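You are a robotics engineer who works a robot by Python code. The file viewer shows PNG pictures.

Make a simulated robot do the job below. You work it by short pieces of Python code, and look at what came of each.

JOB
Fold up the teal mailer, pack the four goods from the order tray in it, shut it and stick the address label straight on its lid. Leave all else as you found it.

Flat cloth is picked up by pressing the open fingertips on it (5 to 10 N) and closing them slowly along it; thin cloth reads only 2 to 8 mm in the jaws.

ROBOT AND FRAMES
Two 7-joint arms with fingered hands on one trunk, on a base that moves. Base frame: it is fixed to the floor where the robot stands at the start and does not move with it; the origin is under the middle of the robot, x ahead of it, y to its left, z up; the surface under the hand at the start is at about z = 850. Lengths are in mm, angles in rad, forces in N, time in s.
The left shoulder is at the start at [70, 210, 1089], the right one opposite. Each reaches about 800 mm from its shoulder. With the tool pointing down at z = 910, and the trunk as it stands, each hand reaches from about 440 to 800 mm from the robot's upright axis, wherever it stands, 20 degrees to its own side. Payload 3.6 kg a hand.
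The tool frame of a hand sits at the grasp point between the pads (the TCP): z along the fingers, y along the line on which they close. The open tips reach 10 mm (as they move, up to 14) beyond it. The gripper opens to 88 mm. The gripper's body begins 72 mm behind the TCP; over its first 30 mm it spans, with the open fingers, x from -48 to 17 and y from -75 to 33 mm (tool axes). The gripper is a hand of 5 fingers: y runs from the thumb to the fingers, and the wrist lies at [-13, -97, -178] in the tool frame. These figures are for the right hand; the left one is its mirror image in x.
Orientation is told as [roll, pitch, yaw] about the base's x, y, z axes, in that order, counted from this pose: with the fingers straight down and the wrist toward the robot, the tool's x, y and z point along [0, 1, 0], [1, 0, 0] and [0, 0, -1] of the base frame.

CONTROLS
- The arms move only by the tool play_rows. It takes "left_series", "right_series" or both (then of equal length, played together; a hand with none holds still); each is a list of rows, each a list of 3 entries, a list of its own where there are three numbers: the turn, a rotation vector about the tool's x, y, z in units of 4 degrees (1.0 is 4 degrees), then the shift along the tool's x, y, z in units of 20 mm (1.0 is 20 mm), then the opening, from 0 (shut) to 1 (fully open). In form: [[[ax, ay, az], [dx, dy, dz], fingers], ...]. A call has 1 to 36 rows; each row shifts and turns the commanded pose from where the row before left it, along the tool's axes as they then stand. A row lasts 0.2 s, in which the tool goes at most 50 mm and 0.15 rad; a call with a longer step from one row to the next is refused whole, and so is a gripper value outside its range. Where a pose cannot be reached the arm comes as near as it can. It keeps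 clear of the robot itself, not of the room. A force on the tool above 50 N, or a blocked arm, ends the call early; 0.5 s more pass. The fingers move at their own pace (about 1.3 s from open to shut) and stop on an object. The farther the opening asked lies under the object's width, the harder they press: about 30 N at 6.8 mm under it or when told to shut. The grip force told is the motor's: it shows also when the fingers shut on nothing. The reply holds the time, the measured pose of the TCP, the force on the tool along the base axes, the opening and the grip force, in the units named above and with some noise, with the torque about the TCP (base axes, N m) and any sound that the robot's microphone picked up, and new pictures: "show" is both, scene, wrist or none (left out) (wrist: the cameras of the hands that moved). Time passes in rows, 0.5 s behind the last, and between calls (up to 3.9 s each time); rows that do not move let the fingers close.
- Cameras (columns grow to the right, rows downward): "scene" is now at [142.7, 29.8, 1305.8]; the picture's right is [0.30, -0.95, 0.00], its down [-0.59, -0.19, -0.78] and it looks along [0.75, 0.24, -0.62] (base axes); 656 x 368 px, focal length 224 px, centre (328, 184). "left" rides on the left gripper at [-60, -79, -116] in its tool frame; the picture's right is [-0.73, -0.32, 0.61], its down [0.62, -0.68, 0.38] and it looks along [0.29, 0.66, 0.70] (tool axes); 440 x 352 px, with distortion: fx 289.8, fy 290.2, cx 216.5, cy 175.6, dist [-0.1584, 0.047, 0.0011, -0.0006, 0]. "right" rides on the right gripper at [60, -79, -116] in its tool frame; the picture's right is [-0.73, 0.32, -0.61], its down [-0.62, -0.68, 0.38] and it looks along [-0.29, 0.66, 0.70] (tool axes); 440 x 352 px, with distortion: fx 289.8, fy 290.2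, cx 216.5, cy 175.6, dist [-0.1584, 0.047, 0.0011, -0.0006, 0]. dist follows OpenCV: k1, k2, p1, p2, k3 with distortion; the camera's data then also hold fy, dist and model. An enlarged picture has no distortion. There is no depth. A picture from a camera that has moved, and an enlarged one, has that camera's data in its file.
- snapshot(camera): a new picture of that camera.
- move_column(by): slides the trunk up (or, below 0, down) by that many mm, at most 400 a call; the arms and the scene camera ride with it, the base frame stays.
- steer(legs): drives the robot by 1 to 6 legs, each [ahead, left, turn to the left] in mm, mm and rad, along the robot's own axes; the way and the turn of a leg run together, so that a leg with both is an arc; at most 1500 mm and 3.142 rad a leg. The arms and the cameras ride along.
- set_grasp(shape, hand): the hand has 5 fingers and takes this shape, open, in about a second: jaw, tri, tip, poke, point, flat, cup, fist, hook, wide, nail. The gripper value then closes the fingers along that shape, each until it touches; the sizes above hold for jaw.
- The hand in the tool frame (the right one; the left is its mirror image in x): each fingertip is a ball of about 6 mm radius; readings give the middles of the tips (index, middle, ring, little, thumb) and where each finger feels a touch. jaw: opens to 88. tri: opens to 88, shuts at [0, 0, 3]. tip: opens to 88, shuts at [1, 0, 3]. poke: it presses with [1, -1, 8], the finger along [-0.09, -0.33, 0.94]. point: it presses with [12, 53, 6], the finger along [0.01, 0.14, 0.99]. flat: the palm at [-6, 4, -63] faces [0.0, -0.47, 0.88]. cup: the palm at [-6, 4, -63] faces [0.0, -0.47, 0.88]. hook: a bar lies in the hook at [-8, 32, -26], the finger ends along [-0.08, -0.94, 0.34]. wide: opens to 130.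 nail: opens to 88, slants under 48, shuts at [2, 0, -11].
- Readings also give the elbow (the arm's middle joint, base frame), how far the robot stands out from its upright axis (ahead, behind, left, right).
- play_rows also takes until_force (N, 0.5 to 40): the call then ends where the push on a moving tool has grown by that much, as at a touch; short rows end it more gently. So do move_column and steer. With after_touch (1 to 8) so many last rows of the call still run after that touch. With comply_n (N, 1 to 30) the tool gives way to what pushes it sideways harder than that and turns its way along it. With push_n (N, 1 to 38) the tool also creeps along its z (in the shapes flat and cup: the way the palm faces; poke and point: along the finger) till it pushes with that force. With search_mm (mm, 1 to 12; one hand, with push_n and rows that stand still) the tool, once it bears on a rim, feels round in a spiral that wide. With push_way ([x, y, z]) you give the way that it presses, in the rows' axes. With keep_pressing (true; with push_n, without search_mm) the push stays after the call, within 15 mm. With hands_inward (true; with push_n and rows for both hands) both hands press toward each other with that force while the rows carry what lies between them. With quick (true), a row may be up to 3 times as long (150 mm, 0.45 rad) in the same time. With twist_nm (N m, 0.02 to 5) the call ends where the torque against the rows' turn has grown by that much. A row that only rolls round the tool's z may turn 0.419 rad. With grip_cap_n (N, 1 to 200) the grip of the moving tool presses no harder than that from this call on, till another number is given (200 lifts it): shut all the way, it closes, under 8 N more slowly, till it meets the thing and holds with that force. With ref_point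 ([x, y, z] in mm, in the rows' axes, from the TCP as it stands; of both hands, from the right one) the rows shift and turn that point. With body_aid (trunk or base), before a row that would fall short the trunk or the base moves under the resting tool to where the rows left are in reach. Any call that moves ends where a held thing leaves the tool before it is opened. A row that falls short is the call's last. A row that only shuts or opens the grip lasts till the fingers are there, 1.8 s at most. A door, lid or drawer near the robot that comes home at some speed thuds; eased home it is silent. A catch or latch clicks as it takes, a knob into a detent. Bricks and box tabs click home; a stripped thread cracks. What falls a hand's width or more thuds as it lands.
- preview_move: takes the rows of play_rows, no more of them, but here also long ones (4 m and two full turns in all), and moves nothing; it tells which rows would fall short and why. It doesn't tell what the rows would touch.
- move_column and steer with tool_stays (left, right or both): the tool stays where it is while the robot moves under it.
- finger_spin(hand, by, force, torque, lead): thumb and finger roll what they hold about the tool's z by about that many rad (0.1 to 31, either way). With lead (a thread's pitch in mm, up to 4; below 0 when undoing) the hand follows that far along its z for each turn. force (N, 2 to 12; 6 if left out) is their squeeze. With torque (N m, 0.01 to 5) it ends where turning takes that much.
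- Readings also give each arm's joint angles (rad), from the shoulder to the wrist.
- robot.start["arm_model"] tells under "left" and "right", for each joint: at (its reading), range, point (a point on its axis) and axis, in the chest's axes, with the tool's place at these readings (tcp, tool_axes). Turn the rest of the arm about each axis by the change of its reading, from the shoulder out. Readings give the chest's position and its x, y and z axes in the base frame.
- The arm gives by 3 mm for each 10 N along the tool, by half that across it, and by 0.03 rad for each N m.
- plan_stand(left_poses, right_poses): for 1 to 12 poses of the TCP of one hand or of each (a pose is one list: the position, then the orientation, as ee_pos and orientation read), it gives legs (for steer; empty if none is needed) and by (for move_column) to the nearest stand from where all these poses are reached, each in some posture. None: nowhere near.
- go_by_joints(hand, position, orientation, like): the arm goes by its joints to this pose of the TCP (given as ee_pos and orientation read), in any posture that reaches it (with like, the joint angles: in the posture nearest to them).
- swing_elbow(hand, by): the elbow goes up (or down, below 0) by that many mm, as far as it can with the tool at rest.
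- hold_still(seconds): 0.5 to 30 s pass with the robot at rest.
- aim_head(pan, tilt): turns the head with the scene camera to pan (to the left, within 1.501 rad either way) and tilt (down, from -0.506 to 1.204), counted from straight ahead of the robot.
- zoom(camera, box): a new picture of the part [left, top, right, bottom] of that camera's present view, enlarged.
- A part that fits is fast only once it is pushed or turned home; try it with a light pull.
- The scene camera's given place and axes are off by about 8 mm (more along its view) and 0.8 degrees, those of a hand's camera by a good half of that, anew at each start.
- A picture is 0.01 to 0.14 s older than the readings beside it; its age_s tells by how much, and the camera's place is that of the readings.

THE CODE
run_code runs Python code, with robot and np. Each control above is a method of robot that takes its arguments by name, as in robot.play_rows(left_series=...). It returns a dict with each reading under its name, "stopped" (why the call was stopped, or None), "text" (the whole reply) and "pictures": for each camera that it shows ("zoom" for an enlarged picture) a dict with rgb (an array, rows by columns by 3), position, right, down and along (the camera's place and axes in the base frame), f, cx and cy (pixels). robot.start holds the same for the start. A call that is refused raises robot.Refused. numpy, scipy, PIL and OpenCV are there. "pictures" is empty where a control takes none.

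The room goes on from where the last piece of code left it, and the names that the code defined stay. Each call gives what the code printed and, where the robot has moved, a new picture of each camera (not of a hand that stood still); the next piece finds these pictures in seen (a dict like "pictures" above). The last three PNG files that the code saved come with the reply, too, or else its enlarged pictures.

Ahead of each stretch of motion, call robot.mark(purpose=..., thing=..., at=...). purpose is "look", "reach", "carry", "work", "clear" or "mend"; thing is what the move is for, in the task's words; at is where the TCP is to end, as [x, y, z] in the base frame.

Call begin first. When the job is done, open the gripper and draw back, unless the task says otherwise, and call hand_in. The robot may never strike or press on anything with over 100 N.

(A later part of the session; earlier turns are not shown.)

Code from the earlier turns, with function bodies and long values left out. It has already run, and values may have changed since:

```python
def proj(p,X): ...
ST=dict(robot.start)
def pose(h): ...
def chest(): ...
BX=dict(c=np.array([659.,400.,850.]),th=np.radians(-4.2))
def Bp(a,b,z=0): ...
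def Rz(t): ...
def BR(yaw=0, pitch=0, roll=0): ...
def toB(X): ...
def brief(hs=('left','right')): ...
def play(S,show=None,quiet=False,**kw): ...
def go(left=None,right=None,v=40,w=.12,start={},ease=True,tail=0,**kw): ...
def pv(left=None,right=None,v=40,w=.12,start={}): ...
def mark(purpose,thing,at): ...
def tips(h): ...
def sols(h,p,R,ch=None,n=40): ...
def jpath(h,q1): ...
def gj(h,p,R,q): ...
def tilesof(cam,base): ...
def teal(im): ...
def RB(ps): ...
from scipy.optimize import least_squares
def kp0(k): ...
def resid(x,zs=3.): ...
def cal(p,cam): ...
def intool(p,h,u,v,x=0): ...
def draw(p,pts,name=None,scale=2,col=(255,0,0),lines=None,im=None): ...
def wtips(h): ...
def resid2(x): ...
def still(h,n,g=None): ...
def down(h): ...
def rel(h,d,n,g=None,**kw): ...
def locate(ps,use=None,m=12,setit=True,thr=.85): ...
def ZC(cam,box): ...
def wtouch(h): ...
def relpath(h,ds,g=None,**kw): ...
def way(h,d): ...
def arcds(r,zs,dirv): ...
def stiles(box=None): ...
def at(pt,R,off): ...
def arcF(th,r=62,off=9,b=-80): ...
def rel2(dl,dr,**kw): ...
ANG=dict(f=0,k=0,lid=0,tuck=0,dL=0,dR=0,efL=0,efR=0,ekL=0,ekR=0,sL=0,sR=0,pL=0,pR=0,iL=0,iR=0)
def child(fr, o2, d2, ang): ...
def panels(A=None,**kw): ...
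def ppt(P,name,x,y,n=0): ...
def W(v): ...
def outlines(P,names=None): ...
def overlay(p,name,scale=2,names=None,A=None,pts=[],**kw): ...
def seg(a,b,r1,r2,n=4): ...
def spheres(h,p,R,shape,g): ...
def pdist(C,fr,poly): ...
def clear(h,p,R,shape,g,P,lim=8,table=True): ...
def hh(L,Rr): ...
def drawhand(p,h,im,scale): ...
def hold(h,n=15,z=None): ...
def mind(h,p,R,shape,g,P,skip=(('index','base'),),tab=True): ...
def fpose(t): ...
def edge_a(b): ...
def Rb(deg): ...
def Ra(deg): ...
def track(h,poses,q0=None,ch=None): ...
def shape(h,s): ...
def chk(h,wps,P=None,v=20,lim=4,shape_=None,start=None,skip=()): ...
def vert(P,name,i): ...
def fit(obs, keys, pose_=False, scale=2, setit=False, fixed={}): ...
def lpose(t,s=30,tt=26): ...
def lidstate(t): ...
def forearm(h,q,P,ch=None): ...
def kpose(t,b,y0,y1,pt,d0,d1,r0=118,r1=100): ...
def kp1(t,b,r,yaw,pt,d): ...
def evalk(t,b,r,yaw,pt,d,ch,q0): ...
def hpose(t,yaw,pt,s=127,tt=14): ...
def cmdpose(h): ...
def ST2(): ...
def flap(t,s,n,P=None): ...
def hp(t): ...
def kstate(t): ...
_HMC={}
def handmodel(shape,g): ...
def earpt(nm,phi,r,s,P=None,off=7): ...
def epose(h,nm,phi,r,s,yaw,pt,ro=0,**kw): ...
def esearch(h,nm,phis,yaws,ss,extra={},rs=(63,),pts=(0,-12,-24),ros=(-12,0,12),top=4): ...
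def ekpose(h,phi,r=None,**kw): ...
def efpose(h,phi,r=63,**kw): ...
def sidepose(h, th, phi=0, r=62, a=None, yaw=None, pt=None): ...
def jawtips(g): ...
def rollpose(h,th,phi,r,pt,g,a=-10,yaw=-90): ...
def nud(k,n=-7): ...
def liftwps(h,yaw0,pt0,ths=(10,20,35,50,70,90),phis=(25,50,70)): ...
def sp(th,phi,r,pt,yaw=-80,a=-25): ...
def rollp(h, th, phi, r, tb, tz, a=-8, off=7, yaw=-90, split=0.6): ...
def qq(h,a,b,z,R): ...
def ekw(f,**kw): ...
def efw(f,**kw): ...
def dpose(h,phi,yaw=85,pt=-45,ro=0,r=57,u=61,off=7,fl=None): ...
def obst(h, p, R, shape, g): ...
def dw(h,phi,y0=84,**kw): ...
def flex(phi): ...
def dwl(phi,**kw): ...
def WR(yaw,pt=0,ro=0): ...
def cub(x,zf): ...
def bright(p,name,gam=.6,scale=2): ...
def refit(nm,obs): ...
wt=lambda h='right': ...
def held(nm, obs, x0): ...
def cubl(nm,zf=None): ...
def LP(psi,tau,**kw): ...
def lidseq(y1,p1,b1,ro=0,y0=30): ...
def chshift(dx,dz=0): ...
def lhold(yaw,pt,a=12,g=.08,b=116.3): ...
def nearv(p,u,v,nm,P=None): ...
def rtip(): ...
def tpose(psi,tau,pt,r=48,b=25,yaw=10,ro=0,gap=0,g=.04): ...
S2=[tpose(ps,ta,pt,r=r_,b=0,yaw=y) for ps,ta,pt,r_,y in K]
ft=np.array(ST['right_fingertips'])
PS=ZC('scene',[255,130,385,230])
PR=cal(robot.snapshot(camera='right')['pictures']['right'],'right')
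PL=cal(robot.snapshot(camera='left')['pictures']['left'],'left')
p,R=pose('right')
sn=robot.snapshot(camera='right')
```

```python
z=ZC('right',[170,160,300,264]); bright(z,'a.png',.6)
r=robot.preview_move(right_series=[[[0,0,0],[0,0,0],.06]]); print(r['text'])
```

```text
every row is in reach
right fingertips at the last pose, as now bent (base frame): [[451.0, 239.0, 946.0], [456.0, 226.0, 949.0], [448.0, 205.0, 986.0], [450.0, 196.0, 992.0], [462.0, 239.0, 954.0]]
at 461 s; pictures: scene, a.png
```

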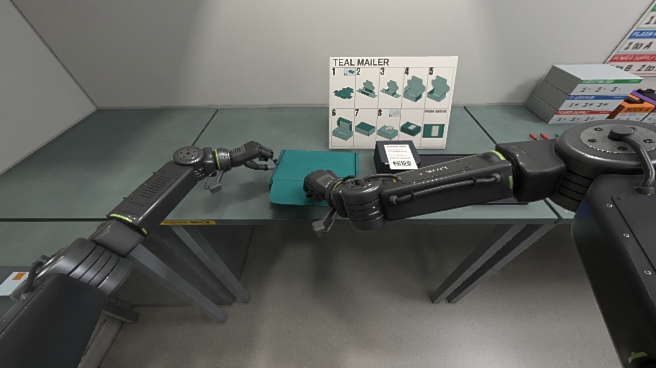

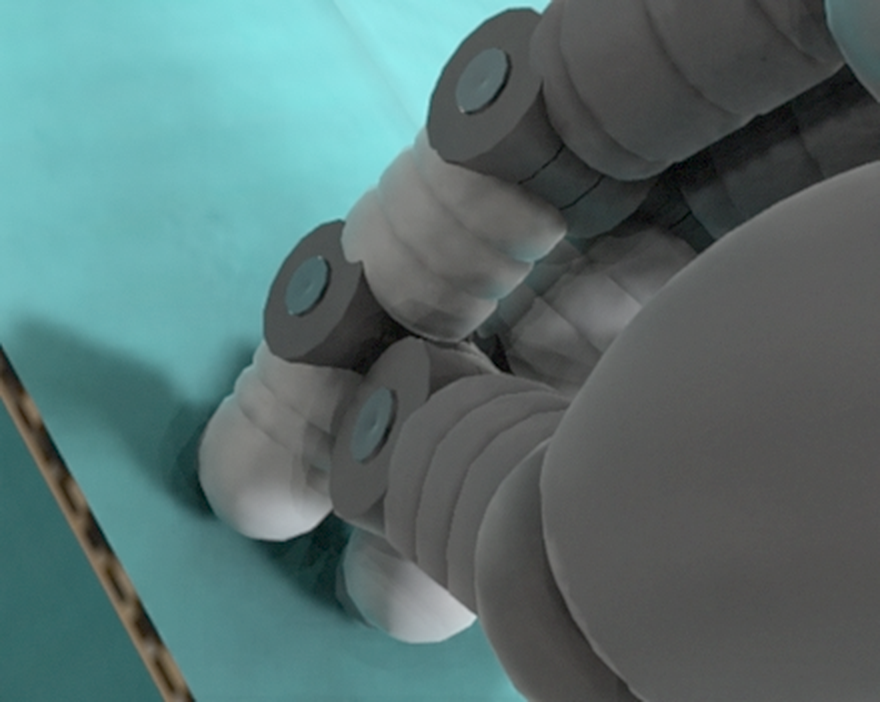

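```python
r=relpath('right',[(8,0,4),(0,0,0)],g=[.06,.42])
print(ST['right_fingertips'],rtip(),wtouch('right'),ST['left_force'],wtouch('left'))
```

```text
t 466.1 stopped: None {'left_still pressing with': 20, 'left_touch': [[1.0, 10.7, 9.0], None, None, None, None], "right joints allow a turn about the tool's z of": [2.094, -3.491]}
r B [-117.6   -6.5  100.2] rpy [ -0.2 -22.   39.9] F [-0.3 -0.5 -0.2] w 14.4 g 0.1 mar [1.31 0.9  0.64 0.46 2.49 0.53 1.46] {}
[[5.6, -1.9, -3.9], [-8.1, -0.2, -7.7], [-21.1, -5.9, -46.0], [-30.1, -6.2, -52.6], [-0.3, 8.3, -5.3]] [array([ 48.1,  -4.3, -18.5]), array([ 38.6, -14.7, -21.2]), array([ 36.7,  -3.1, -21.8])] [] [0.8, -2.0, 21.4] [array([ 11.7, 116.3,  79.5]), None, None, None, None]
at 466 s; pictures: scene, right
```

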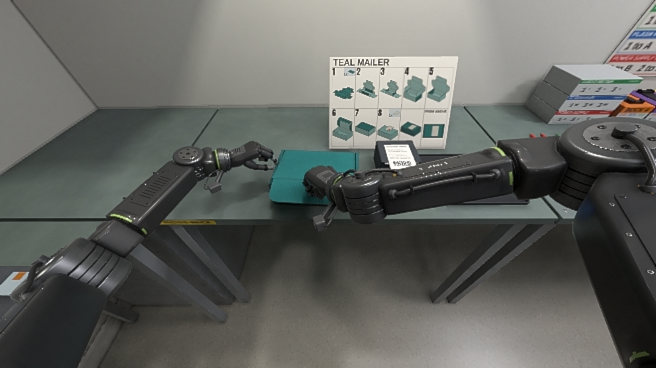

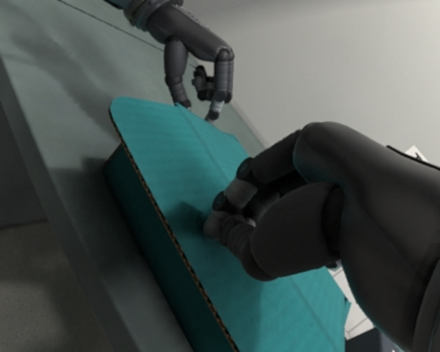

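```python
M=handmodel('tri',.04)
for k in('index','index2','thumb','thumb2','others'): print(k,[(c.round().tolist(),round(r_,1)) for c,r_ in M[k]][:12])
PR=cal(robot.snapshot(camera='right')['pictures']['right'],'right')
p,R=pose('right')
draw(z,[z['position']*0+q for q in []],'a.png',2)
# index distal joint from the earlier enlarged picture, on the plane x=+12 of the tool
def ontool(pic,u,v,x):
    d=pic['along']+(u/2-pic['cx'])/pic['f']*pic['right']+(v/2-pic['cy'])/pic['f']*pic['down']
    o=np.array([60,-79,-116.]); dl=R.T@d; return (o+dl*(x-o[0])/dl[0]).round(1)
print('dip',ontool(z,308,285,12),'pip',ontool(z,483,80,13),'thumb ip',ontool(z,372,425,8),'tip',ontool(z,272,470,6))
```

```text
index [([5.0, 7.0, 2.0], np.float64(6.0)), ([5.0, 9.0, -6.0], np.float64(6.2)), ([5.0, 11.0, -14.0], np.float64(6.5))]
index2 [([5.0, 11.0, -14.0], np.float64(6.5)), ([5.0, 17.0, -20.0], np.float64(6.8)), ([6.0, 22.0, -26.0], np.float64(7.2)), ([6.0, 27.0, -32.0], np.float64(7.5)), ([6.0, 27.0, -32.0], np.float64(7.5)), ([7.0, 27.0, -43.0], np.float64(7.6)), ([7.0, 27.0, -53.0], np.float64(7.8)), ([8.0, 27.0, -64.0], np.float64(7.9)), ([8.0, 27.0, -74.0], np.float64(8.0))]
thumb [([0.0, -8.0, 2.0], np.float64(7.0)), ([0.0, -10.0, -7.0], np.float64(7.5)), ([0.0, -11.0, -15.0], np.float64(8.0)), ([0.0, -13.0, -24.0], np.float64(8.5))]
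thumb2 [([0.0, -13.0, -24.0], np.float64(8.5)), ([1.0, -20.0, -34.0], np.float64(9.7)), ([2.0, -28.0, -45.0], np.float64(10.8)), ([3.0, -36.0, -55.0], np.float64(12.0)), ([3.0, -36.0, -55.0], np.float64(13.0)), ([4.0, -37.0, -72.0], np.float64(14.0)), ([5.0, -38.0, -88.0], np.float64(15.0))]
others [([-9.0, 7.0, 2.0], np.float64(6.0)), ([-9.0, 9.0, -6.0], np.float64(6.2)), ([-9.0, 11.0, -14.0], np.float64(6.5)), ([-9.0, 11.0, -14.0], np.float64(6.5)), ([-9.0, 17.0, -20.0], np.float64(6.8)), ([-8.0, 22.0, -26.0], np.float64(7.2)), ([-8.0, 27.0, -32.0], np.float64(7.5)), ([-8.0, 27.0, -32.0], np.float64(7.5)), ([-7.0, 27.0, -43.0], np.float64(7.6)), ([-7.0, 27.0, -53.0], np.float64(7.8)), ([-6.0, 27.0, -64.0], np.float64(7.9)), ([-6.0, 27.0, -74.0], np.float64(8.0))]
dip [ 12.    1.  -16.5] pip [ 13.   13.2 -31.3] thumb ip [  8.  -11.5 -25.1] tip [  6.   -9.2 -10.6]
at 468 s; pictures: a.png
```

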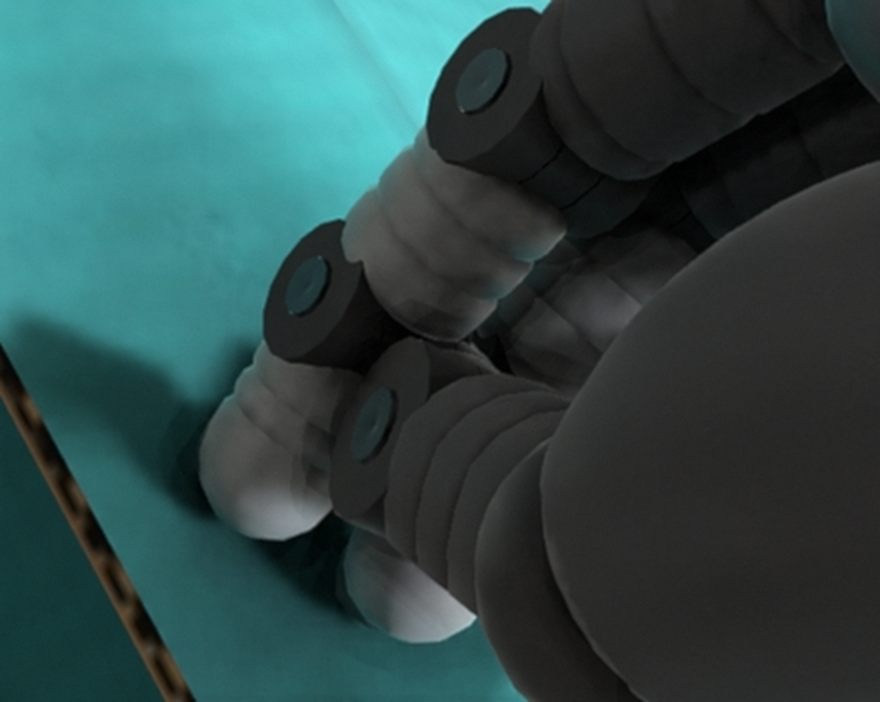

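```python
def setjam(ft):
    M=dict(handmodel('tri',.04)); ft=np.array(ft)
    M['index']=seg(ft[0],[6,6,-15],5.9,6.5,3); M['index2']=seg([6,6,-15],[6,20,-32],6.5,7.5,4)+M['index2'][4:]
    M['others']=seg(ft[1],[-8,5,-17],5.9,6.5,3)+seg([-8,5,-17],[-8,20,-33],6.5,7.5,4)+M['others'][7:]
    M['thumb']=seg(ft[4],[0,-6,-25],6.8,8.5,4)
    _HMC[('jam',0.06)]=M
setjam([[6.1,-2.2,-1.3],[-8,-2.9,-4.4],0*np.ones(3),0*np.ones(3),[.4,9.7,-5.2]])
TJ=[0,1,-3.]
def tpose(psi,tau,pt,r=48,b=25,yaw=10,ro=0,gap=0):
    P=LP(psi,tau); R=BR(yaw,pt,ro); fr,poly=P['tuck']; off=7.
    for _ in range(6):
        p=at(W(ppt(P,'tuck',r,b,-off)),R,TJ)
        d=min((pdist(C,fr,poly)-rr_).min() for k,(C,rr_) in spheres('right',p,R,'jam',.06).items() if k in('thumb','index','others'))
        off+=gap-d
    return p,R,P,off
p,R=pose('right'); fr=panels(lid=82,tuck=8)['tuck'][0]; print('r now',(toB(p+R@np.array(TJ))-fr[0])@fr[1],toB(p).round(1))
K=[(3,18,-25,48,39),(2,35,-30,48,37),(3,50,-36,48,34),(6,72,-42,48,32),(12,81,-42,48,32),(20,90,-42,48,32),(29,99,-42,48,32),(29.5,105,-42,48,32),(23,101,-42,48,32)]
S2=[tpose(ps,ta,pt,r=r_,b=0,yaw=y) for ps,ta,pt,r_,y in K]
for k,s in zip(K,S2): print(k,toB(s[0]).round(1),clear('right',s[0],s[1],'jam',.06,s[2],lim=5))
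print(track('right',[(s[0],s[1]) for s in S2])[0])
```

```text
r now 45.093048817247926 [-117.6   -6.5  100.2]
(3, 18, -25, 48, 39) [-121.2    0.2   78.6] [('thumb', 'tuck', 5), ('index', 'tuck', 0), ('others', 'tuck', 1)]
(2, 35, -30, 48, 37) [-117.4    0.4   61.4] [('thumb', 'tuck', 3), ('index', 'tuck', 2), ('others', 'tuck', 0)]
(3, 50, -36, 48, 34) [-111.2    0.5   53.9] [('thumb', 'tuck', 2), ('index', 'tuck', 3), ('others', 'tuck', 0)]
(6, 72, -42, 48, 32) [-98.5   0.7  50.7] [('thumb', 'tuck', 0), ('index', 'tuck', 4), ('others', 'tuck', 0)]
(12, 81, -42, 48, 32) [-94.4   0.7  65. ] [('thumb', 'tuck', 0), ('index', 'tuck', 5), ('others', 'tuck', 0)]
(20, 90, -42, 48, 32) [-88.    0.7  84.6] [('thumb', 'tuck', 0), ('index', 'tuck', 5), ('others', 'tuck', 1)]
(29, 99, -42, 48, 32) [-78.3   0.7 106. ] [('thumb', 'tuck', 0), ('index', 'tuck', 5), ('others', 'tuck', 1)]
(29.5, 105, -42, 48, 32) [-74.3   0.7 105.1] [('thumb', 'tuck', 0), ('others', 'lid', 2), ('others', 'tuck', 2)]
(23, 101, -42, 48, 32) [-80.2   0.7  89.1] [('thumb', 'tuck', 0), ('others', 'lid', 1), ('others', 'tuck', 1)]
[(0.46, 6, 0, 0.0), (0.44, 6, 0, 0.0), (0.42, 6, 0, 0.0), (0.48, 6, 0, 0.0), (0.48, 6, 0, 0.0), (0.48, 6, 0, 0.0), (0.47, 6, 0, 0.0), (0.49, 6, 0, 0.0), (0.51, 6, 0, 0.0)]
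at 468 s; pictures: none, as the robot has not moved
```

```python
K=[(3,18,-25,48,39),(2,35,-31,48,37),(3,50,-38,48,34),(6,72,-46,48,31),(12,81,-48,48,30),(20,90,-49,48,29),(29,99,-50,48,28),(29.5,105,-51,48,28),(23,101,-51,48,28)]
S2=[tpose(ps,ta,pt,r=r_,b=-5,yaw=y) for ps,ta,pt,r_,y in K]
for k,s in zip(K,S2): print(k,toB(s[0]).round(1),clear('right',s[0],s[1],'jam',.06,s[2],lim=5))
tr=track('right',[(s[0],s[1]) for s in S2])[0]; print(tr)
def look3(nm=['f','lid','tuck','sL','sR']):
    global PS,PR,PL
    PS=ZC('scene',[255,120,385,230]); overlay(PS,'a.png',names=nm)
    PR=cal(robot.snapshot(camera='right')['pictures']['right'],'right'); PL=cal(robot.snapshot(camera='left')['pictures']['left'],'left')
    overlay(PL,'b.png',names=nm); overlay(PR,'c.png',names=nm)
if min(t[0] for t in tr)>.2:
    mark('work','teal mailer (fold the tuck)',S2[3][0])
    r=go(right=[(S2[0][0],S2[0][1],.06)]+[(s[0],s[1],.06) for s in S2[1:4]],v=8,w=.06)
    print(ST['left_force'],wtouch('left'),wtouch('right'),ST['right_fingertips'])
    ANG.update(lid=84,tuck=72); look3()
```

```text
(3, 18, -25, 48, 39) [-121.2   -4.8   78.6] [('thumb', 'tuck', 5), ('index', 'tuck', 0), ('others', 'tuck', 1)]
(2, 35, -31, 48, 37) [-117.4   -4.6   61.5] [('thumb', 'tuck', 3), ('index', 'tuck', 2), ('others', 'tuck', 0)]
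(3, 50, -38, 48, 34) [-111.2   -4.4   54.1] [('thumb', 'tuck', 3), ('index', 'tuck', 3), ('others', 'tuck', 0)]
(6, 72, -46, 48, 31) [-98.4  -4.2  50.8] [('thumb', 'tuck', 1), ('index', 'tuck', 4), ('others', 'tuck', 0)]
(12, 81, -48, 48, 30) [-93.6  -4.2  64.9] [('thumb', 'tuck', 0), ('index', 'tuck', 4), ('others', 'tuck', 0)]
(20, 90, -49, 48, 29) [-87.   -4.2  84.5] [('thumb', 'tuck', 0), ('index', 'tuck', 4), ('others', 'f', 5), ('others', 'tuck', 0)]
(29, 99, -50, 48, 28) [-77.1  -4.2 105.9] [('thumb', 'tuck', 0), ('index', 'tuck', 3), ('others', 'tuck', 0)]
(29.5, 105, -51, 48, 28) [-72.9  -4.2 105.1] [('thumb', 'tuck', 0), ('index', 'tuck', 4), ('others', 'tuck', 1)]
(23, 101, -51, 48, 28) [-78.8  -4.2  89.1] [('thumb', 'tuck', 0), ('index', 'f', 5), ('index', 'tuck', 5), ('others', 'f', 5), ('others', 'tuck', 1)]
[(0.47, 4, 0, 0.0), (0.45, 6, 0, 0.0), (0.44, 6, 0, 0.0), (0.5, 6, 0, 0.0), (0.51, 6, 0, 0.0), (0.51, 6, 0, 0.0), (0.5, 6, 0, 0.0), (0.55, 6, 0, 0.0), (0.57, 4, 0, 0.0)]
t 471.5 stopped: None {'left_still pressing with': 20, 'left_touch': [[0.7, 9.5, 9.0], None, None, None, None], "right joints allow a turn about the tool's z of": [1.047, -4.189]}
r B [-103.2   -2.    52. ] rpy [ -0.2 -46.1  31.4] F [-10.    0.7   1.7] w 3.8 g 0.1 mar [1.71 0.88 0.67 0.55 2.39 0.29 1.15] {}
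[2.7, -3.0, 18.4] [array([ 10.8, 117.1,  78.4]), None, None, None, None] [] [[5.2, -2.7, -1.0], [-8.3, -1.5, -4.2], [-21.1, -5.9, -46.0], [-31.5, -7.3, -50.4], [0.0, 7.7, -2.8]]
at 472 s; pictures: scene, right, a.png, b.png, c.png
```

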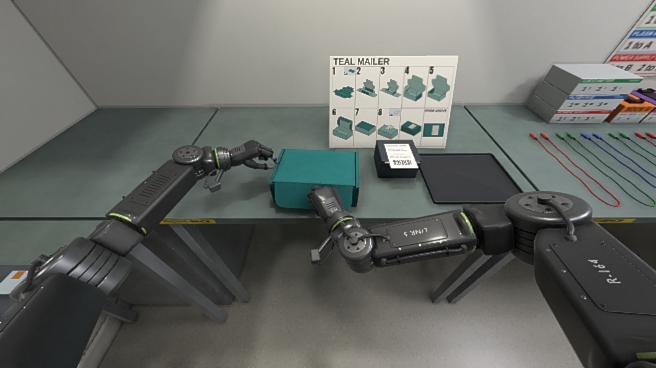

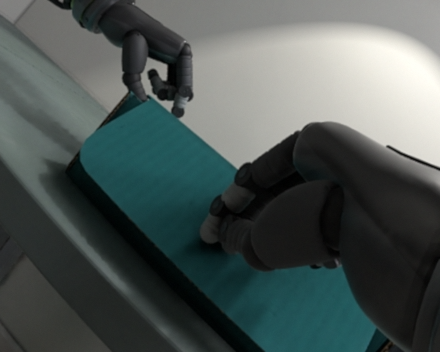

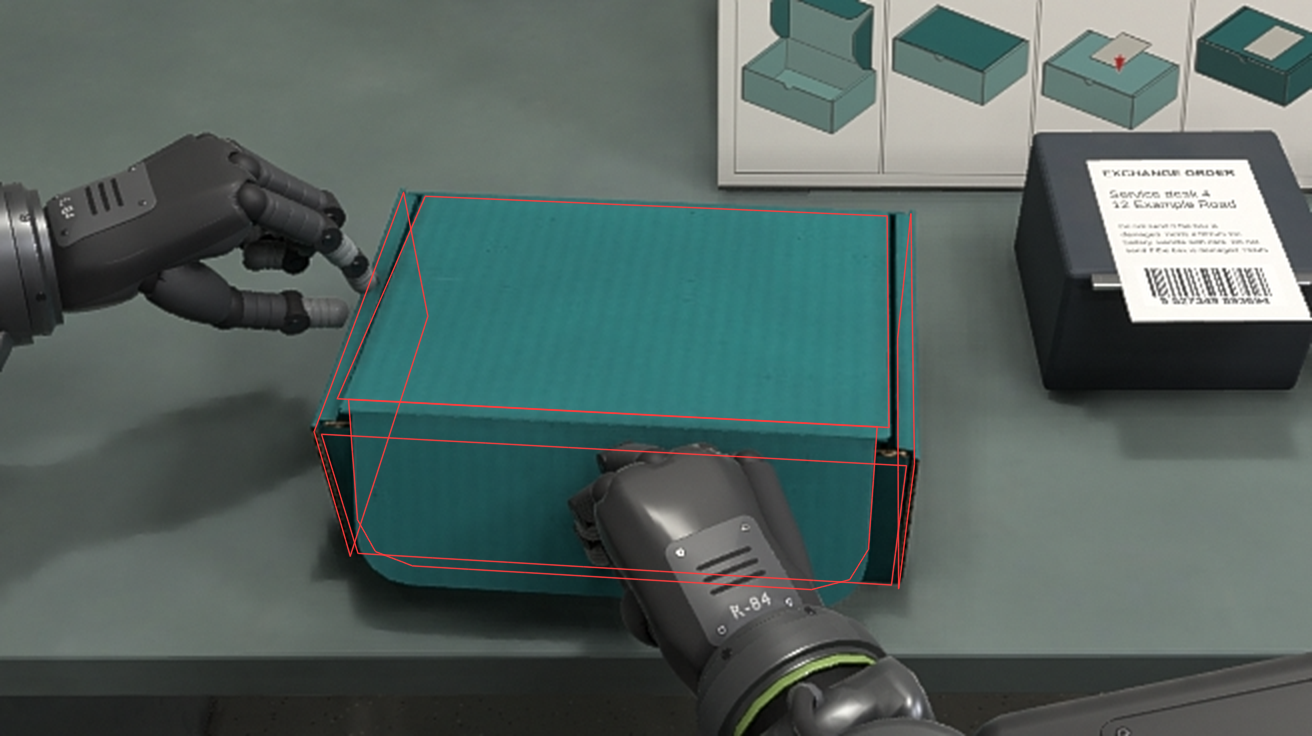

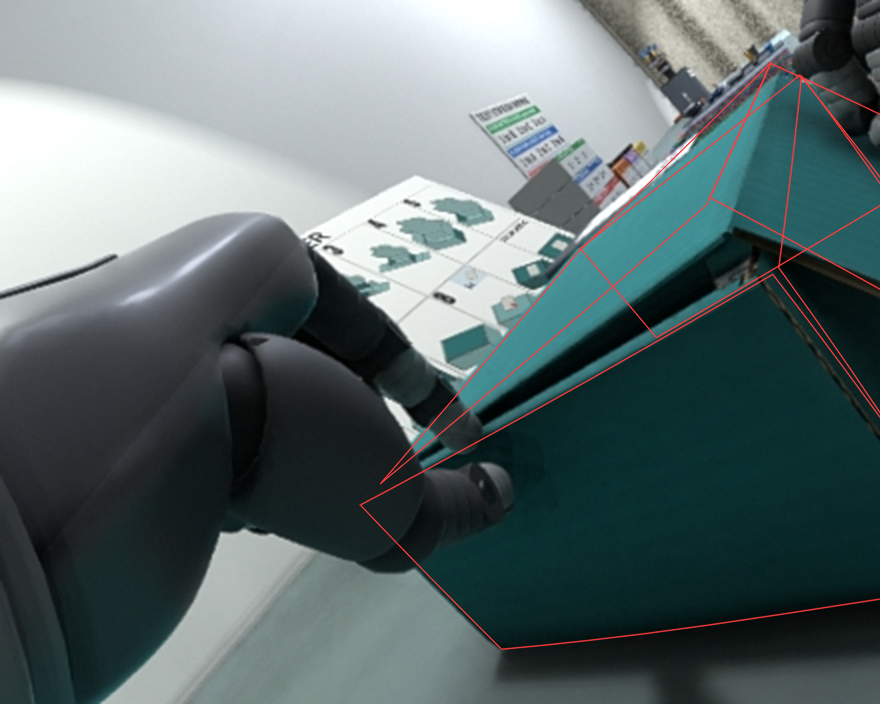

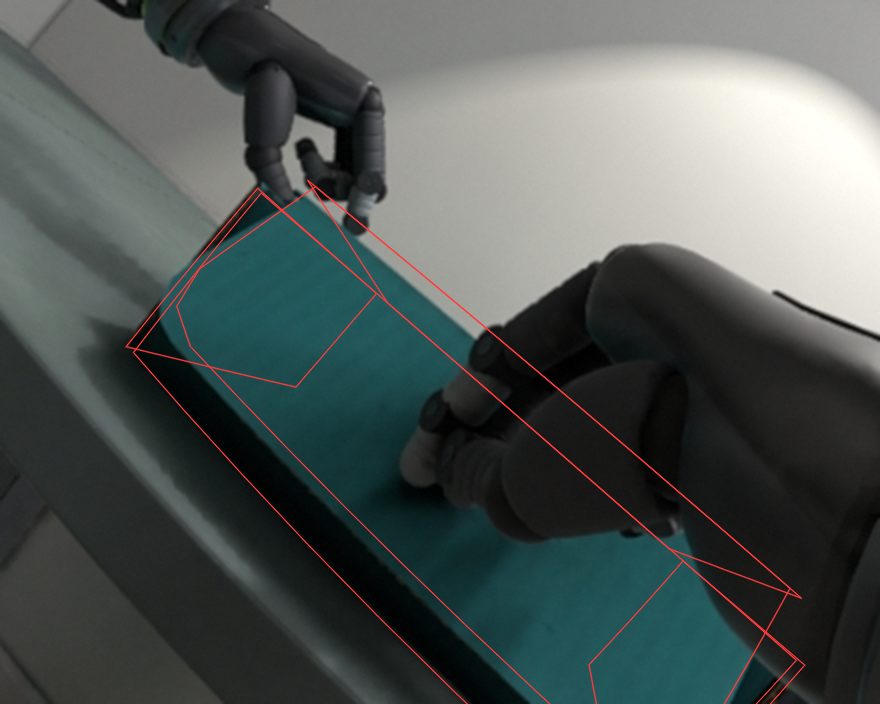

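```python
ANG.update(lid=87,tuck=62)
P=panels()
def edgefit(pts,keys,obs=[],setit=True):
    # pts: (pic,u,v,panel,i,j): pixel lies on the edge i-j
    x0=[ANG[k] for k in keys]
    def f(x):
        P=panels(**dict(zip(keys,x))); r=[]
        for p,u,v,nm,i,j in pts:
            A,B=W(vert(P,nm,i)),W(vert(P,nm,j)); Q=np.array([proj(p,A+(B-A)*t) for t in np.linspace(-.05,1.05,45)])*2
            d=Q[1:]-Q[:-1]; t=np.clip(((np.array([u,v])-Q[:-1])*d).sum(1)/(d*d).sum(1),0,1); e=np.array([u,v])-Q[:-1]-t[:,None]*d; k=np.argmin((e*e).sum(1))
            r.append((e[k,0]*d[k,1]-e[k,1]*d[k,0])/np.linalg.norm(d[k])/2*(((A+B)/2-p['position'])@p['along'])/p['f'])
        for p,u,v,nm,q in obs:
            X=W(vert(P,nm,q)); r+=list((proj(p,X)-np.array([u,v])/2)*((X-p['position'])@p['along'])/p['f'])
        return np.array(r)
    s=least_squares(f,x0,loss='soft_l1',diff_step=1e-3); print(dict(zip(keys,s.x.round(1))),f(s.x).round(1))
    if setit: ANG.update({k:float(v) for k,v in zip(keys,s.x)})
edgefit([(PS,500,591,'tuck',3,4),(PR,330,505,'tuck',3,4),(PR,480,655,'tuck',3,4),(PL,870,284,'tuck',6,7)],['lid','tuck'],obs=[(PL,735,232,'tuck',7),(PS,338,408,'lid',2),(PS,888,438,'lid',1)])
print(rtip()); p,R=pose('right'); fr=panels()['tuck'][0]; print('r now',(toB(p+R@np.array(TJ))-fr[0])@fr[1])
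print(clear('right',p,R,'jam',.06,panels(),lim=8))
```

```text
{'lid': np.float64(86.1), 'tuck': np.float64(61.3)} [ 0.  -1.1 -0.6  2.2 -1.1 -2.6  0.4  0.4 -0.2 -0.1]
[array([49.3,  1.1, -9.9]), array([ 43.6, -11.2,  -6.6]), array([37.8, -0.3, -7.9])]
r now 43.907701471556976
[('thumb', 'tuck', 2), ('index', 'tuck', 4), ('others', 'tuck', 0)]
at 472 s; pictures: none, as the robot has not moved
```

```python
K=[(10,75,-48,44,30),(20,88,-50,44,29),(29.5,98,-52,44,28)]
S3=[tpose(ps,ta,pt,r=r_,b=-4,yaw=y) for ps,ta,pt,r_,y in K]
for k,s in zip(K,S3): print(k,toB(s[0]).round(1),clear('right',s[0],s[1],'jam',.06,s[2],lim=5),'tip',ppt(s[2],'tuck',71.5,0).round(1))
mark('work','teal mailer (tuck in)',S3[-1][0])
st={'right':(S2[3][0],pose('right')[1])}
r=go(right=[(s[0],s[1],.06) for s in S3],v=7,w=.06,start=st)
print(ST['left_force'],wtouch('left'),wtouch('right'),ST['right_fingertips'])
ANG.update(lid=60.5,tuck=98); look3()
```

```text
(10, 75, -48, 44, 30) [-95.9  -3.2  65.3] [('thumb', 'tuck', 1), ('index', 'tuck', 4), ('others', 'tuck', 0)] tip [-101.1    0.    39.6]
(20, 88, -50, 44, 29) [-87.   -3.2  89.2] [('thumb', 'tuck', 1), ('index', 'tuck', 4), ('others', 'tuck', 0)] tip [-91.    0.   63.2]
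(29.5, 98, -52, 44, 28) [-76.1  -3.2 111.5] [('thumb', 'tuck', 1), ('index', 'tuck', 3), ('others', 'tuck', 0)] tip [-80.    0.   85.5]
t 474.4 stopped: None {'left_still pressing with': 20, 'left_touch': [[0.6, 10.1, 9.1], None, None, None, None], "right joints allow a turn about the tool's z of": [1.047, -4.014]}
r B [-76.5  -1.5 112.3] rpy [  0.3 -52.   27.5] F [-0.3 -0.4  0.4] w 3.8 g 0.1 mar [1.66 0.88 0.74 0.54 2.41 0.23 1.17] {}
[0.4, -3.4, 19.3] [array([ 11.1, 116.9,  79.8]), None, None, None, None] [] [[5.2, -2.7, -1.0], [-8.3, -1.5, -4.2], [-21.1, -5.9, -46.0], [-31.5, -7.3, -50.4], [0.0, 7.7, -2.8]]
at 474 s; pictures: scene, right, a.png, b.png, c.png
```

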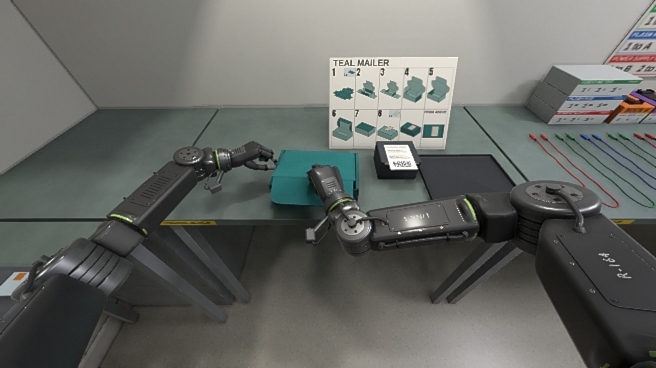

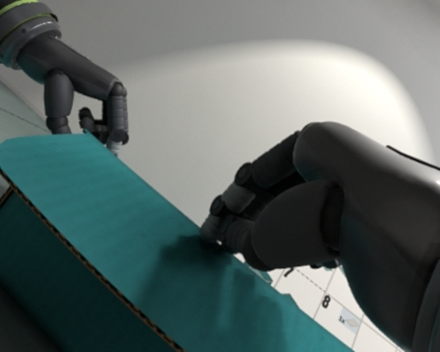

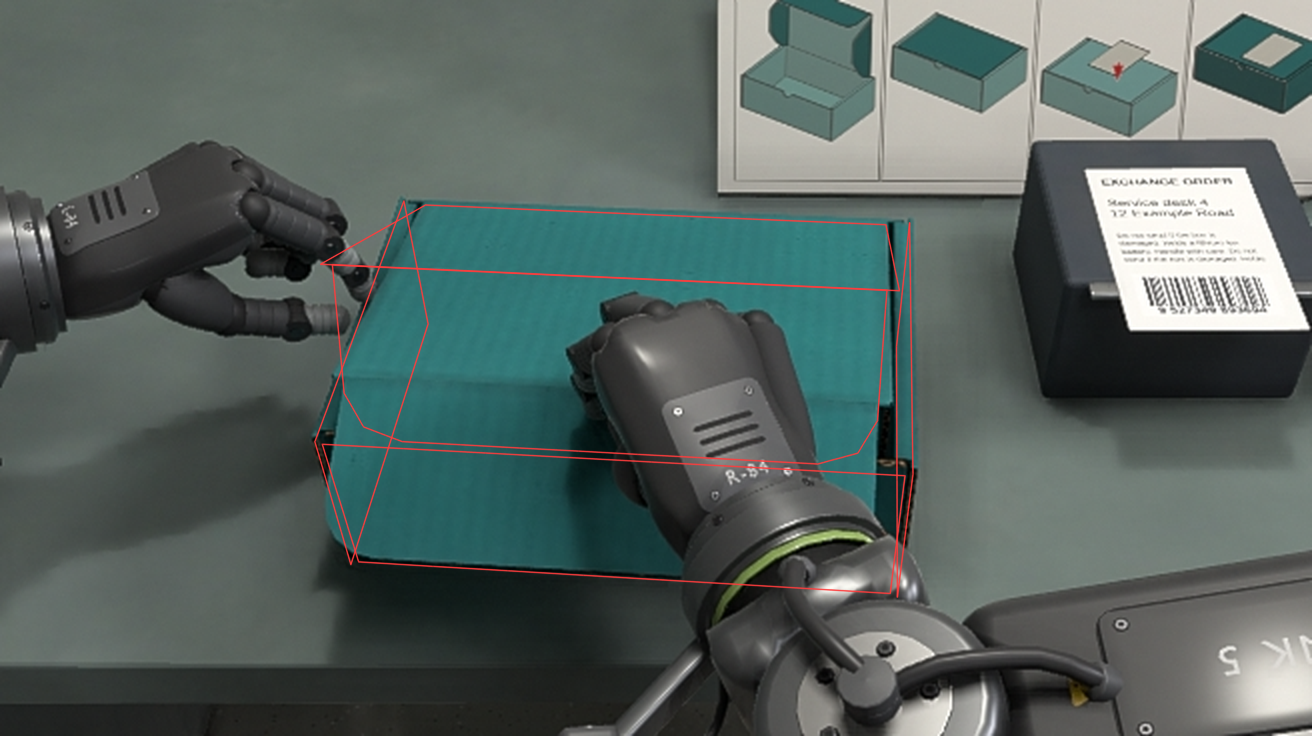

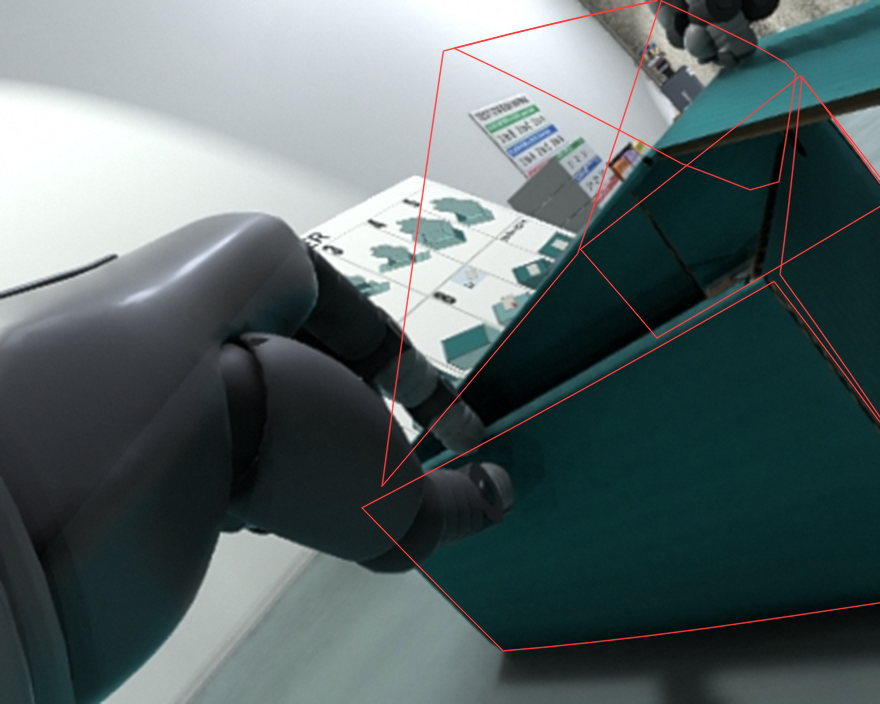

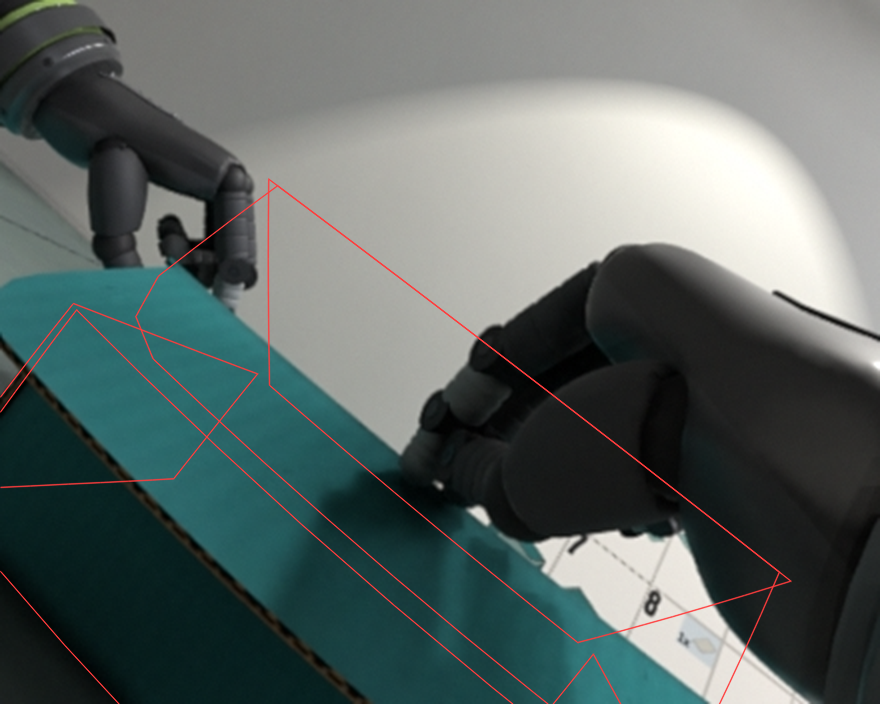

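```python
ANG.update(lid=79,tuck=33)
edgefit([(PS,500,566,'tuck',3,4),(PR,130,472,'tuck',3,4),(PR,340,680,'tuck',3,4),(PL,870,99,'tuck',6,7)],['lid','tuck'],obs=[(PL,655,150,'tuck',7),(PS,330,376,'lid',2),(PS,893,404,'lid',1)])
print([toB(t).round(1) for t in wtips('left')[::4]], rtip())
p,R=pose('right'); print(clear('right',p,R,'jam',.06,panels(),lim=8))
# pinch feasibility
def ppose(psi,tau,pt,yaw,b,r=57,ro=0):
    P=LP(psi,tau); R=BR(yaw,pt,ro); return at(W(ppt(P,'tuck',r,b,0)),R,[1,0,3]),R,P
for b in(0,-40):
  for yaw in(10,25,40):
    for pt in(-75,-90):
        S=[ppose(ps,ta,pt,yaw,b) for ps,ta in((15,33),(25,33),(35,33),(45,55),(60,80),(75,100),(85,100))]
        print(b,yaw,pt,[t[:3] for t in track('right',[(p,R)]+[(s[0],s[1]) for s in S])[0][1:]])
print([toB(s[0]).round() for s in S])
```

```text
{'lid': np.float64(78.1), 'tuck': np.float64(35.2)} [-0.6 -0.8  0.1  1.8 -0.9 -0.   0.5  0.1 -1.1  0.3]
[array([  7.1, 119.8,  83.5]), array([  0.7, 133.4,  71.8])] [array([ 8.2,  2. , -6.6]), array([  2.7, -10.8,  -7.3]), array([ -1.8,  -0.4, -12.3])]
[('thumb', 'lid', 8), ('thumb', 'tuck', 8), ('index', 'lid', 4), ('index', 'tuck', 0), ('others', 'lid', 1), ('others', 'tuck', 0)]
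0 10 -75 [(0.33, 6, 0), (0.45, 6, 0), (0.51, 2, 0), (0.5, 2, 0), (0.48, 2, 0), (0.48, 2, 0), (0.48, 2, 0)]
0 10 -90 [(0.24, 6, 0), (0.36, 6, 0), (0.44, 6, 0), (0.46, 6, 0), (0.49, 6, 0), (0.51, 6, 0), (0.51, 2, 0)]
0 25 -75 [(0.36, 6, 0), (0.49, 6, 0), (0.53, 4, 0), (0.56, 4, 0), (0.64, 4, 0), (0.68, 2, 0), (0.66, 2, 0)]
0 25 -90 [(0.26, 6, 0), (0.41, 6, 0), (0.51, 6, 0), (0.54, 6, 0), (0.59, 6, 0), (0.61, 6, 0), (0.63, 6, 0)]
0 40 -75 [(0.55, 6, 0), (0.57, 4, 0), (0.54, 4, 0), (0.58, 4, 0), (0.67, 4, 0), (0.8, 4, 0), (0.75, 2, 0)]
0 40 -90 [(0.33, 6, 0), (0.45, 6, 0), (0.53, 6, 0), (0.56, 6, 0), (0.57, 7, 0), (0.46, 7, 0), (0.41, 7, 0)]
-40 10 -75 [(0.33, 6, 0), (0.46, 6, 0), (0.49, 4, 0), (0.53, 4, 0), (0.58, 2, 0), (0.56, 2, 0), (0.56, 2, 0)]
-40 10 -90 [(0.25, 6, 0), (0.38, 6, 0), (0.47, 6, 0), (0.5, 6, 0), (0.54, 6, 0), (0.56, 6, 0), (0.57, 6, 0)]
-40 25 -75 [(0.36, 6, 0), (0.48, 4, 0), (0.44, 4, 0), (0.48, 4, 0), (0.56, 4, 0), (0.68, 4, 0), (0.75, 4, 0)]
-40 25 -90 [(0.26, 6, 0), (0.4, 6, 0), (0.51, 6, 0), (0.55, 6, 0), (0.6, 6, 0), (0.63, 6, 0), (0.65, 6, 0)]
-40 40 -75 [(0.55, 6, 0), (0.51, 4, 0), (0.47, 4, 0), (0.52, 4, 0), (0.61, 4, 0), (0.74, 4, 0), (0.82, 4, 0)]
-40 40 -90 [(0.32, 6, 0), (0.43, 6, 0), (0.52, 6, 0), (0.55, 6, 0), (0.51, 7, 0), (0.4, 7, 0), (0.35, 7, 0)]
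[array([-124.,  -43.,   99.]), array([-117.,  -43.,  134.]), array([-105.,  -43.,  166.]), array([-87., -43., 174.]), array([-54., -43., 188.]), array([-16., -43., 199.]), array([  7., -43., 213.])]
at 474 s; pictures: none, as the robot has not moved
```

```python
wr=[(Bp(-88,-3,138),BR(27,-54),.06),(Bp(-112,-6,166),BR(26,-60),.06),(Bp(-150,-10,172),BR(24,-72),.06),(Bp(-170,-14,152),BR(22,-86),.06)]
for ps in(25,35):
    chk('right',wr[1:],P=LP(ps,35),lim=3,shape_='jam',start=(wr[0][0],wr[0][1])) if False else None
print(track('right',[(w_[0],w_[1]) for w_ in wr])[0]); pv(right=wr)
for ps in(15,25,35,42): print(ps,clear('right',wr[-1][0],wr[-1][1],'tip',1.,LP(ps,35),lim=15))
mark('mend','teal mailer (tuck)',wr[-1][0])
r=go(right=wr,v=20)
shape('right','tip')
ANG.update(lid=62,tuck=35); look3()
```

```text
[(0.27, 6, 0, 0.0), (0.29, 6, 0, 0.0), (0.35, 4, 0, 0.0), (0.45, 6, 0, 0.0)]
7 rows: every row is in reach
right fingertips at the last pose, as now bent (base frame): [[408.0, 236.0, 998.0], [409.0, 223.0, 999.0], [371.0, 199.0, 998.0], [369.0, 188.0, 998.0], [408.0, 231.0, 1008.0]]
15 []
25 []
35 []
42 []
t 476.7 stopped: None {'left_still pressing with': 20, 'left_touch': [[1.8, 10.3, 8.9], None, None, None, None], "right joints allow a turn about the tool's z of": [1.396, -3.142]}
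r B [-169.2  -15.2  150.6] rpy [ -3.5 -86.1  25.5] F [ 0.2 -0.4  0. ] w 3.5 g 0.1 mar [1.93 0.86 0.94 0.5  1.44 0.04 1.25] {}
right tip None [[0.8, 48.4, 3.0], [-7.8, -4.7, -37.9], [-21.1, -5.9, -46.0], [-31.5, -7.3, -50.4], [-0.1, -49.8, 1.8]] 81.4
at 478 s; pictures: scene, right, a.png, b.png, c.png
```

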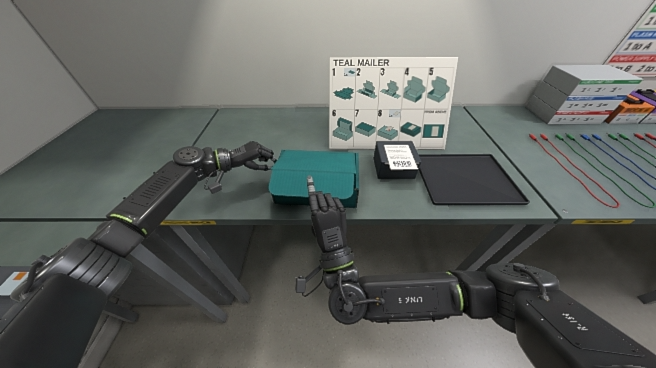

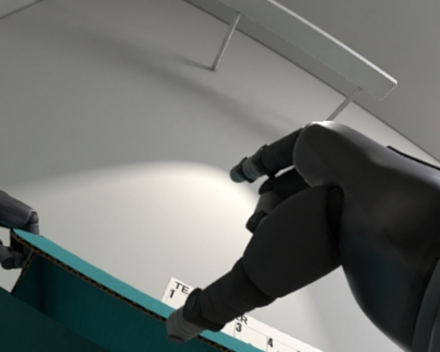

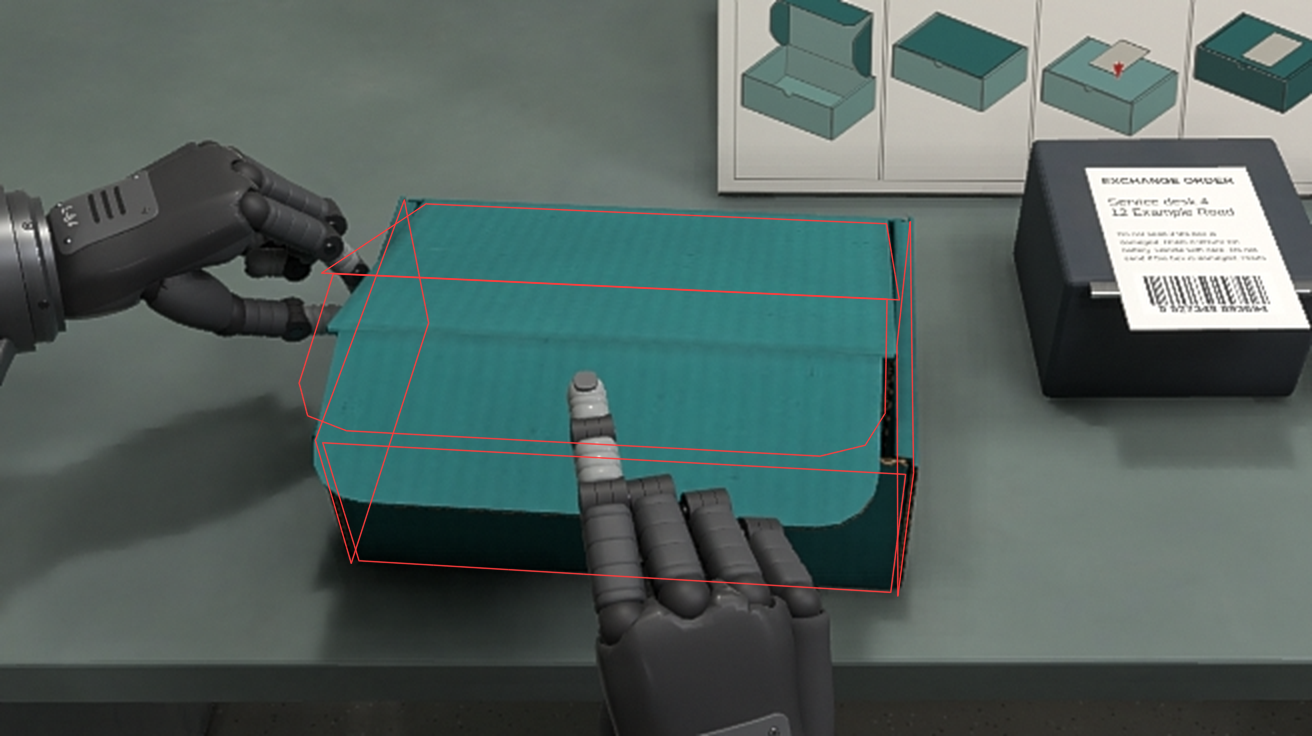

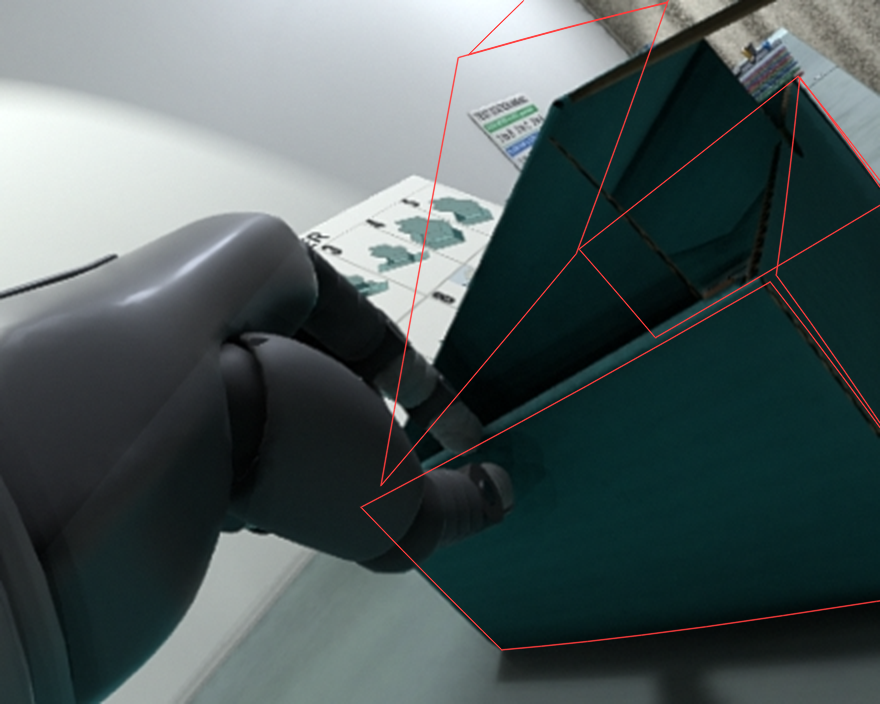

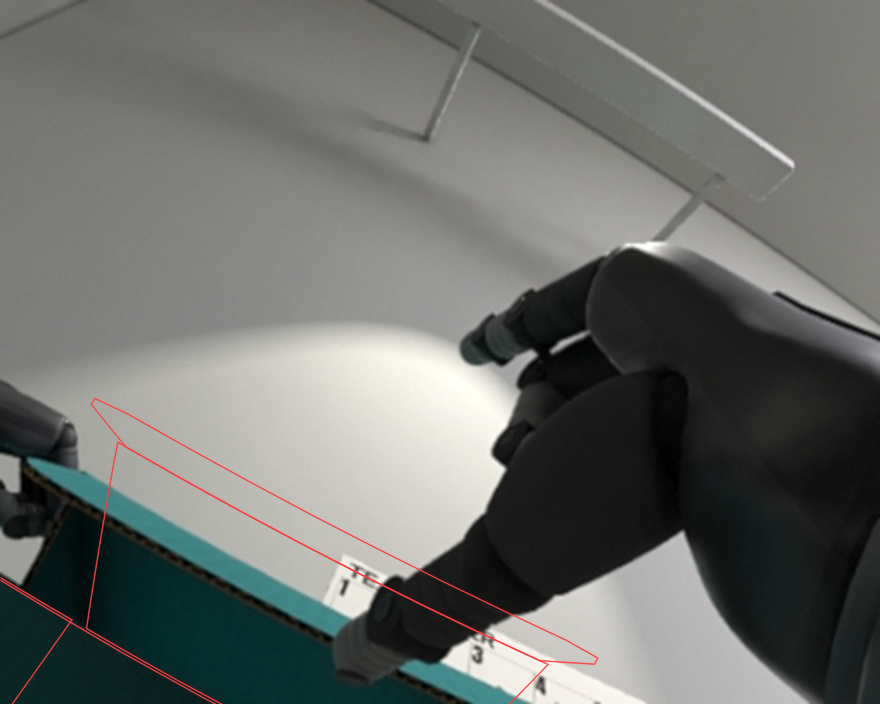

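```python
ANG.update(lid=71,tuck=35)
edgefit([(PS,500,507,'tuck',3,4),(PR,200,575,'tuck',3,4),(PR,450,697,'tuck',3,4),(PL,755,4,'tuck',6,7)],['lid','tuck'],obs=[(PL,562,102,'tuck',7),(PS,328,331,'lid',2),(PS,895,355,'lid',1)])
P=panels(); print('tip',ppt(P,'tuck',71.5,0).round(1),'r57',ppt(P,'tuck',57,0).round(1))
print(np.round(ST['right_joint angles'],2), ST['right_elbow'], chest()[0])
ps0=90-ANG['lid']+(90-ANG['k']); ta0=ANG['tuck']
for yaw,pt in((28,-80),(35,-80),(35,-74),(40,-80)):
    g0=ppose(26,ta0,pt,yaw,-20,r=56)
    wr=[(g0[0]+Rz(BX['th'])@np.array([-30,-5,2]),g0[1],.85),(g0[0],g0[1],.85)]
    print(yaw,pt,toB(g0[0]).round(1),clear('right',g0[0],g0[1],'tip',.85,P,lim=8)); 
    S=[ppose(ps,ta,p_,y_,-20,r=56) for ps,ta,p_,y_ in((35,45,-84,yaw-3),(50,68,-88,yaw-8),(62,85,-92,22),(72,100,-94,20))]
    pv(right=wr+[(s[0],s[1],.85) for s in S])
```

```text
{'lid': np.float64(70.5), 'tuck': np.float64(36.4)} [-2.5  0.5 -0.6  1.   0.3 -1.2 -0.9 -0.7 -0.1  0.7]
tip [-133.9    0.   105.7] r57 [-120.1    0.   110. ]
[ 0.78  0.46 -1.63  2.01 -1.42 -1.37  1.75] [212.8, -122.1, 953.3] [ -46.8  209.2 1157.2]
28 -80 [-115.3  -22.3  134.4] [('thumb', 'tuck', 0), ('thumb2', 'tuck', 2)]
7 rows: every row is in reach
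right fingertips at the last pose, as now bent (base frame): [[555.0, 207.0, 1091.0], [521.0, 191.0, 1037.0], [517.0, 175.0, 1034.0], [514.0, 165.0, 1033.0], [561.0, 207.0, 993.0]]
35 -80 [-115.   -22.5  134.4] [('thumb', 'tuck', 0), ('thumb2', 'tuck', 0)]
8 rows: every row is in reach
right fingertips at the last pose, as now bent (base frame): [[555.0, 207.0, 1091.0], [521.0, 191.0, 1037.0], [517.0, 175.0, 1034.0], [514.0, 165.0, 1033.0], [561.0, 207.0, 993.0]]
35 -74 [-114.9  -22.5  134.7] [('thumb', 'tuck', -2), ('thumb2', 'tuck', 0)]
9 rows: every row is in reach
right fingertips at the last pose, as now bent (base frame): [[555.0, 207.0, 1091.0], [521.0, 191.0, 1037.0], [517.0, 175.0, 1034.0], [514.0, 165.0, 1033.0], [561.0, 207.0, 993.0]]
40 -80 [-114.8  -22.7  134.4] [('thumb', 'tuck', -1), ('thumb2', 'tuck', -1)]
9 rows: every row is in reach
right fingertips at the last pose, as now bent (base frame): [[555.0, 207.0, 1091.0], [521.0, 191.0, 1037.0], [517.0, 175.0, 1034.0], [514.0, 165.0, 1033.0], [561.0, 207.0, 994.0]]
at 478 s; pictures: scene
```

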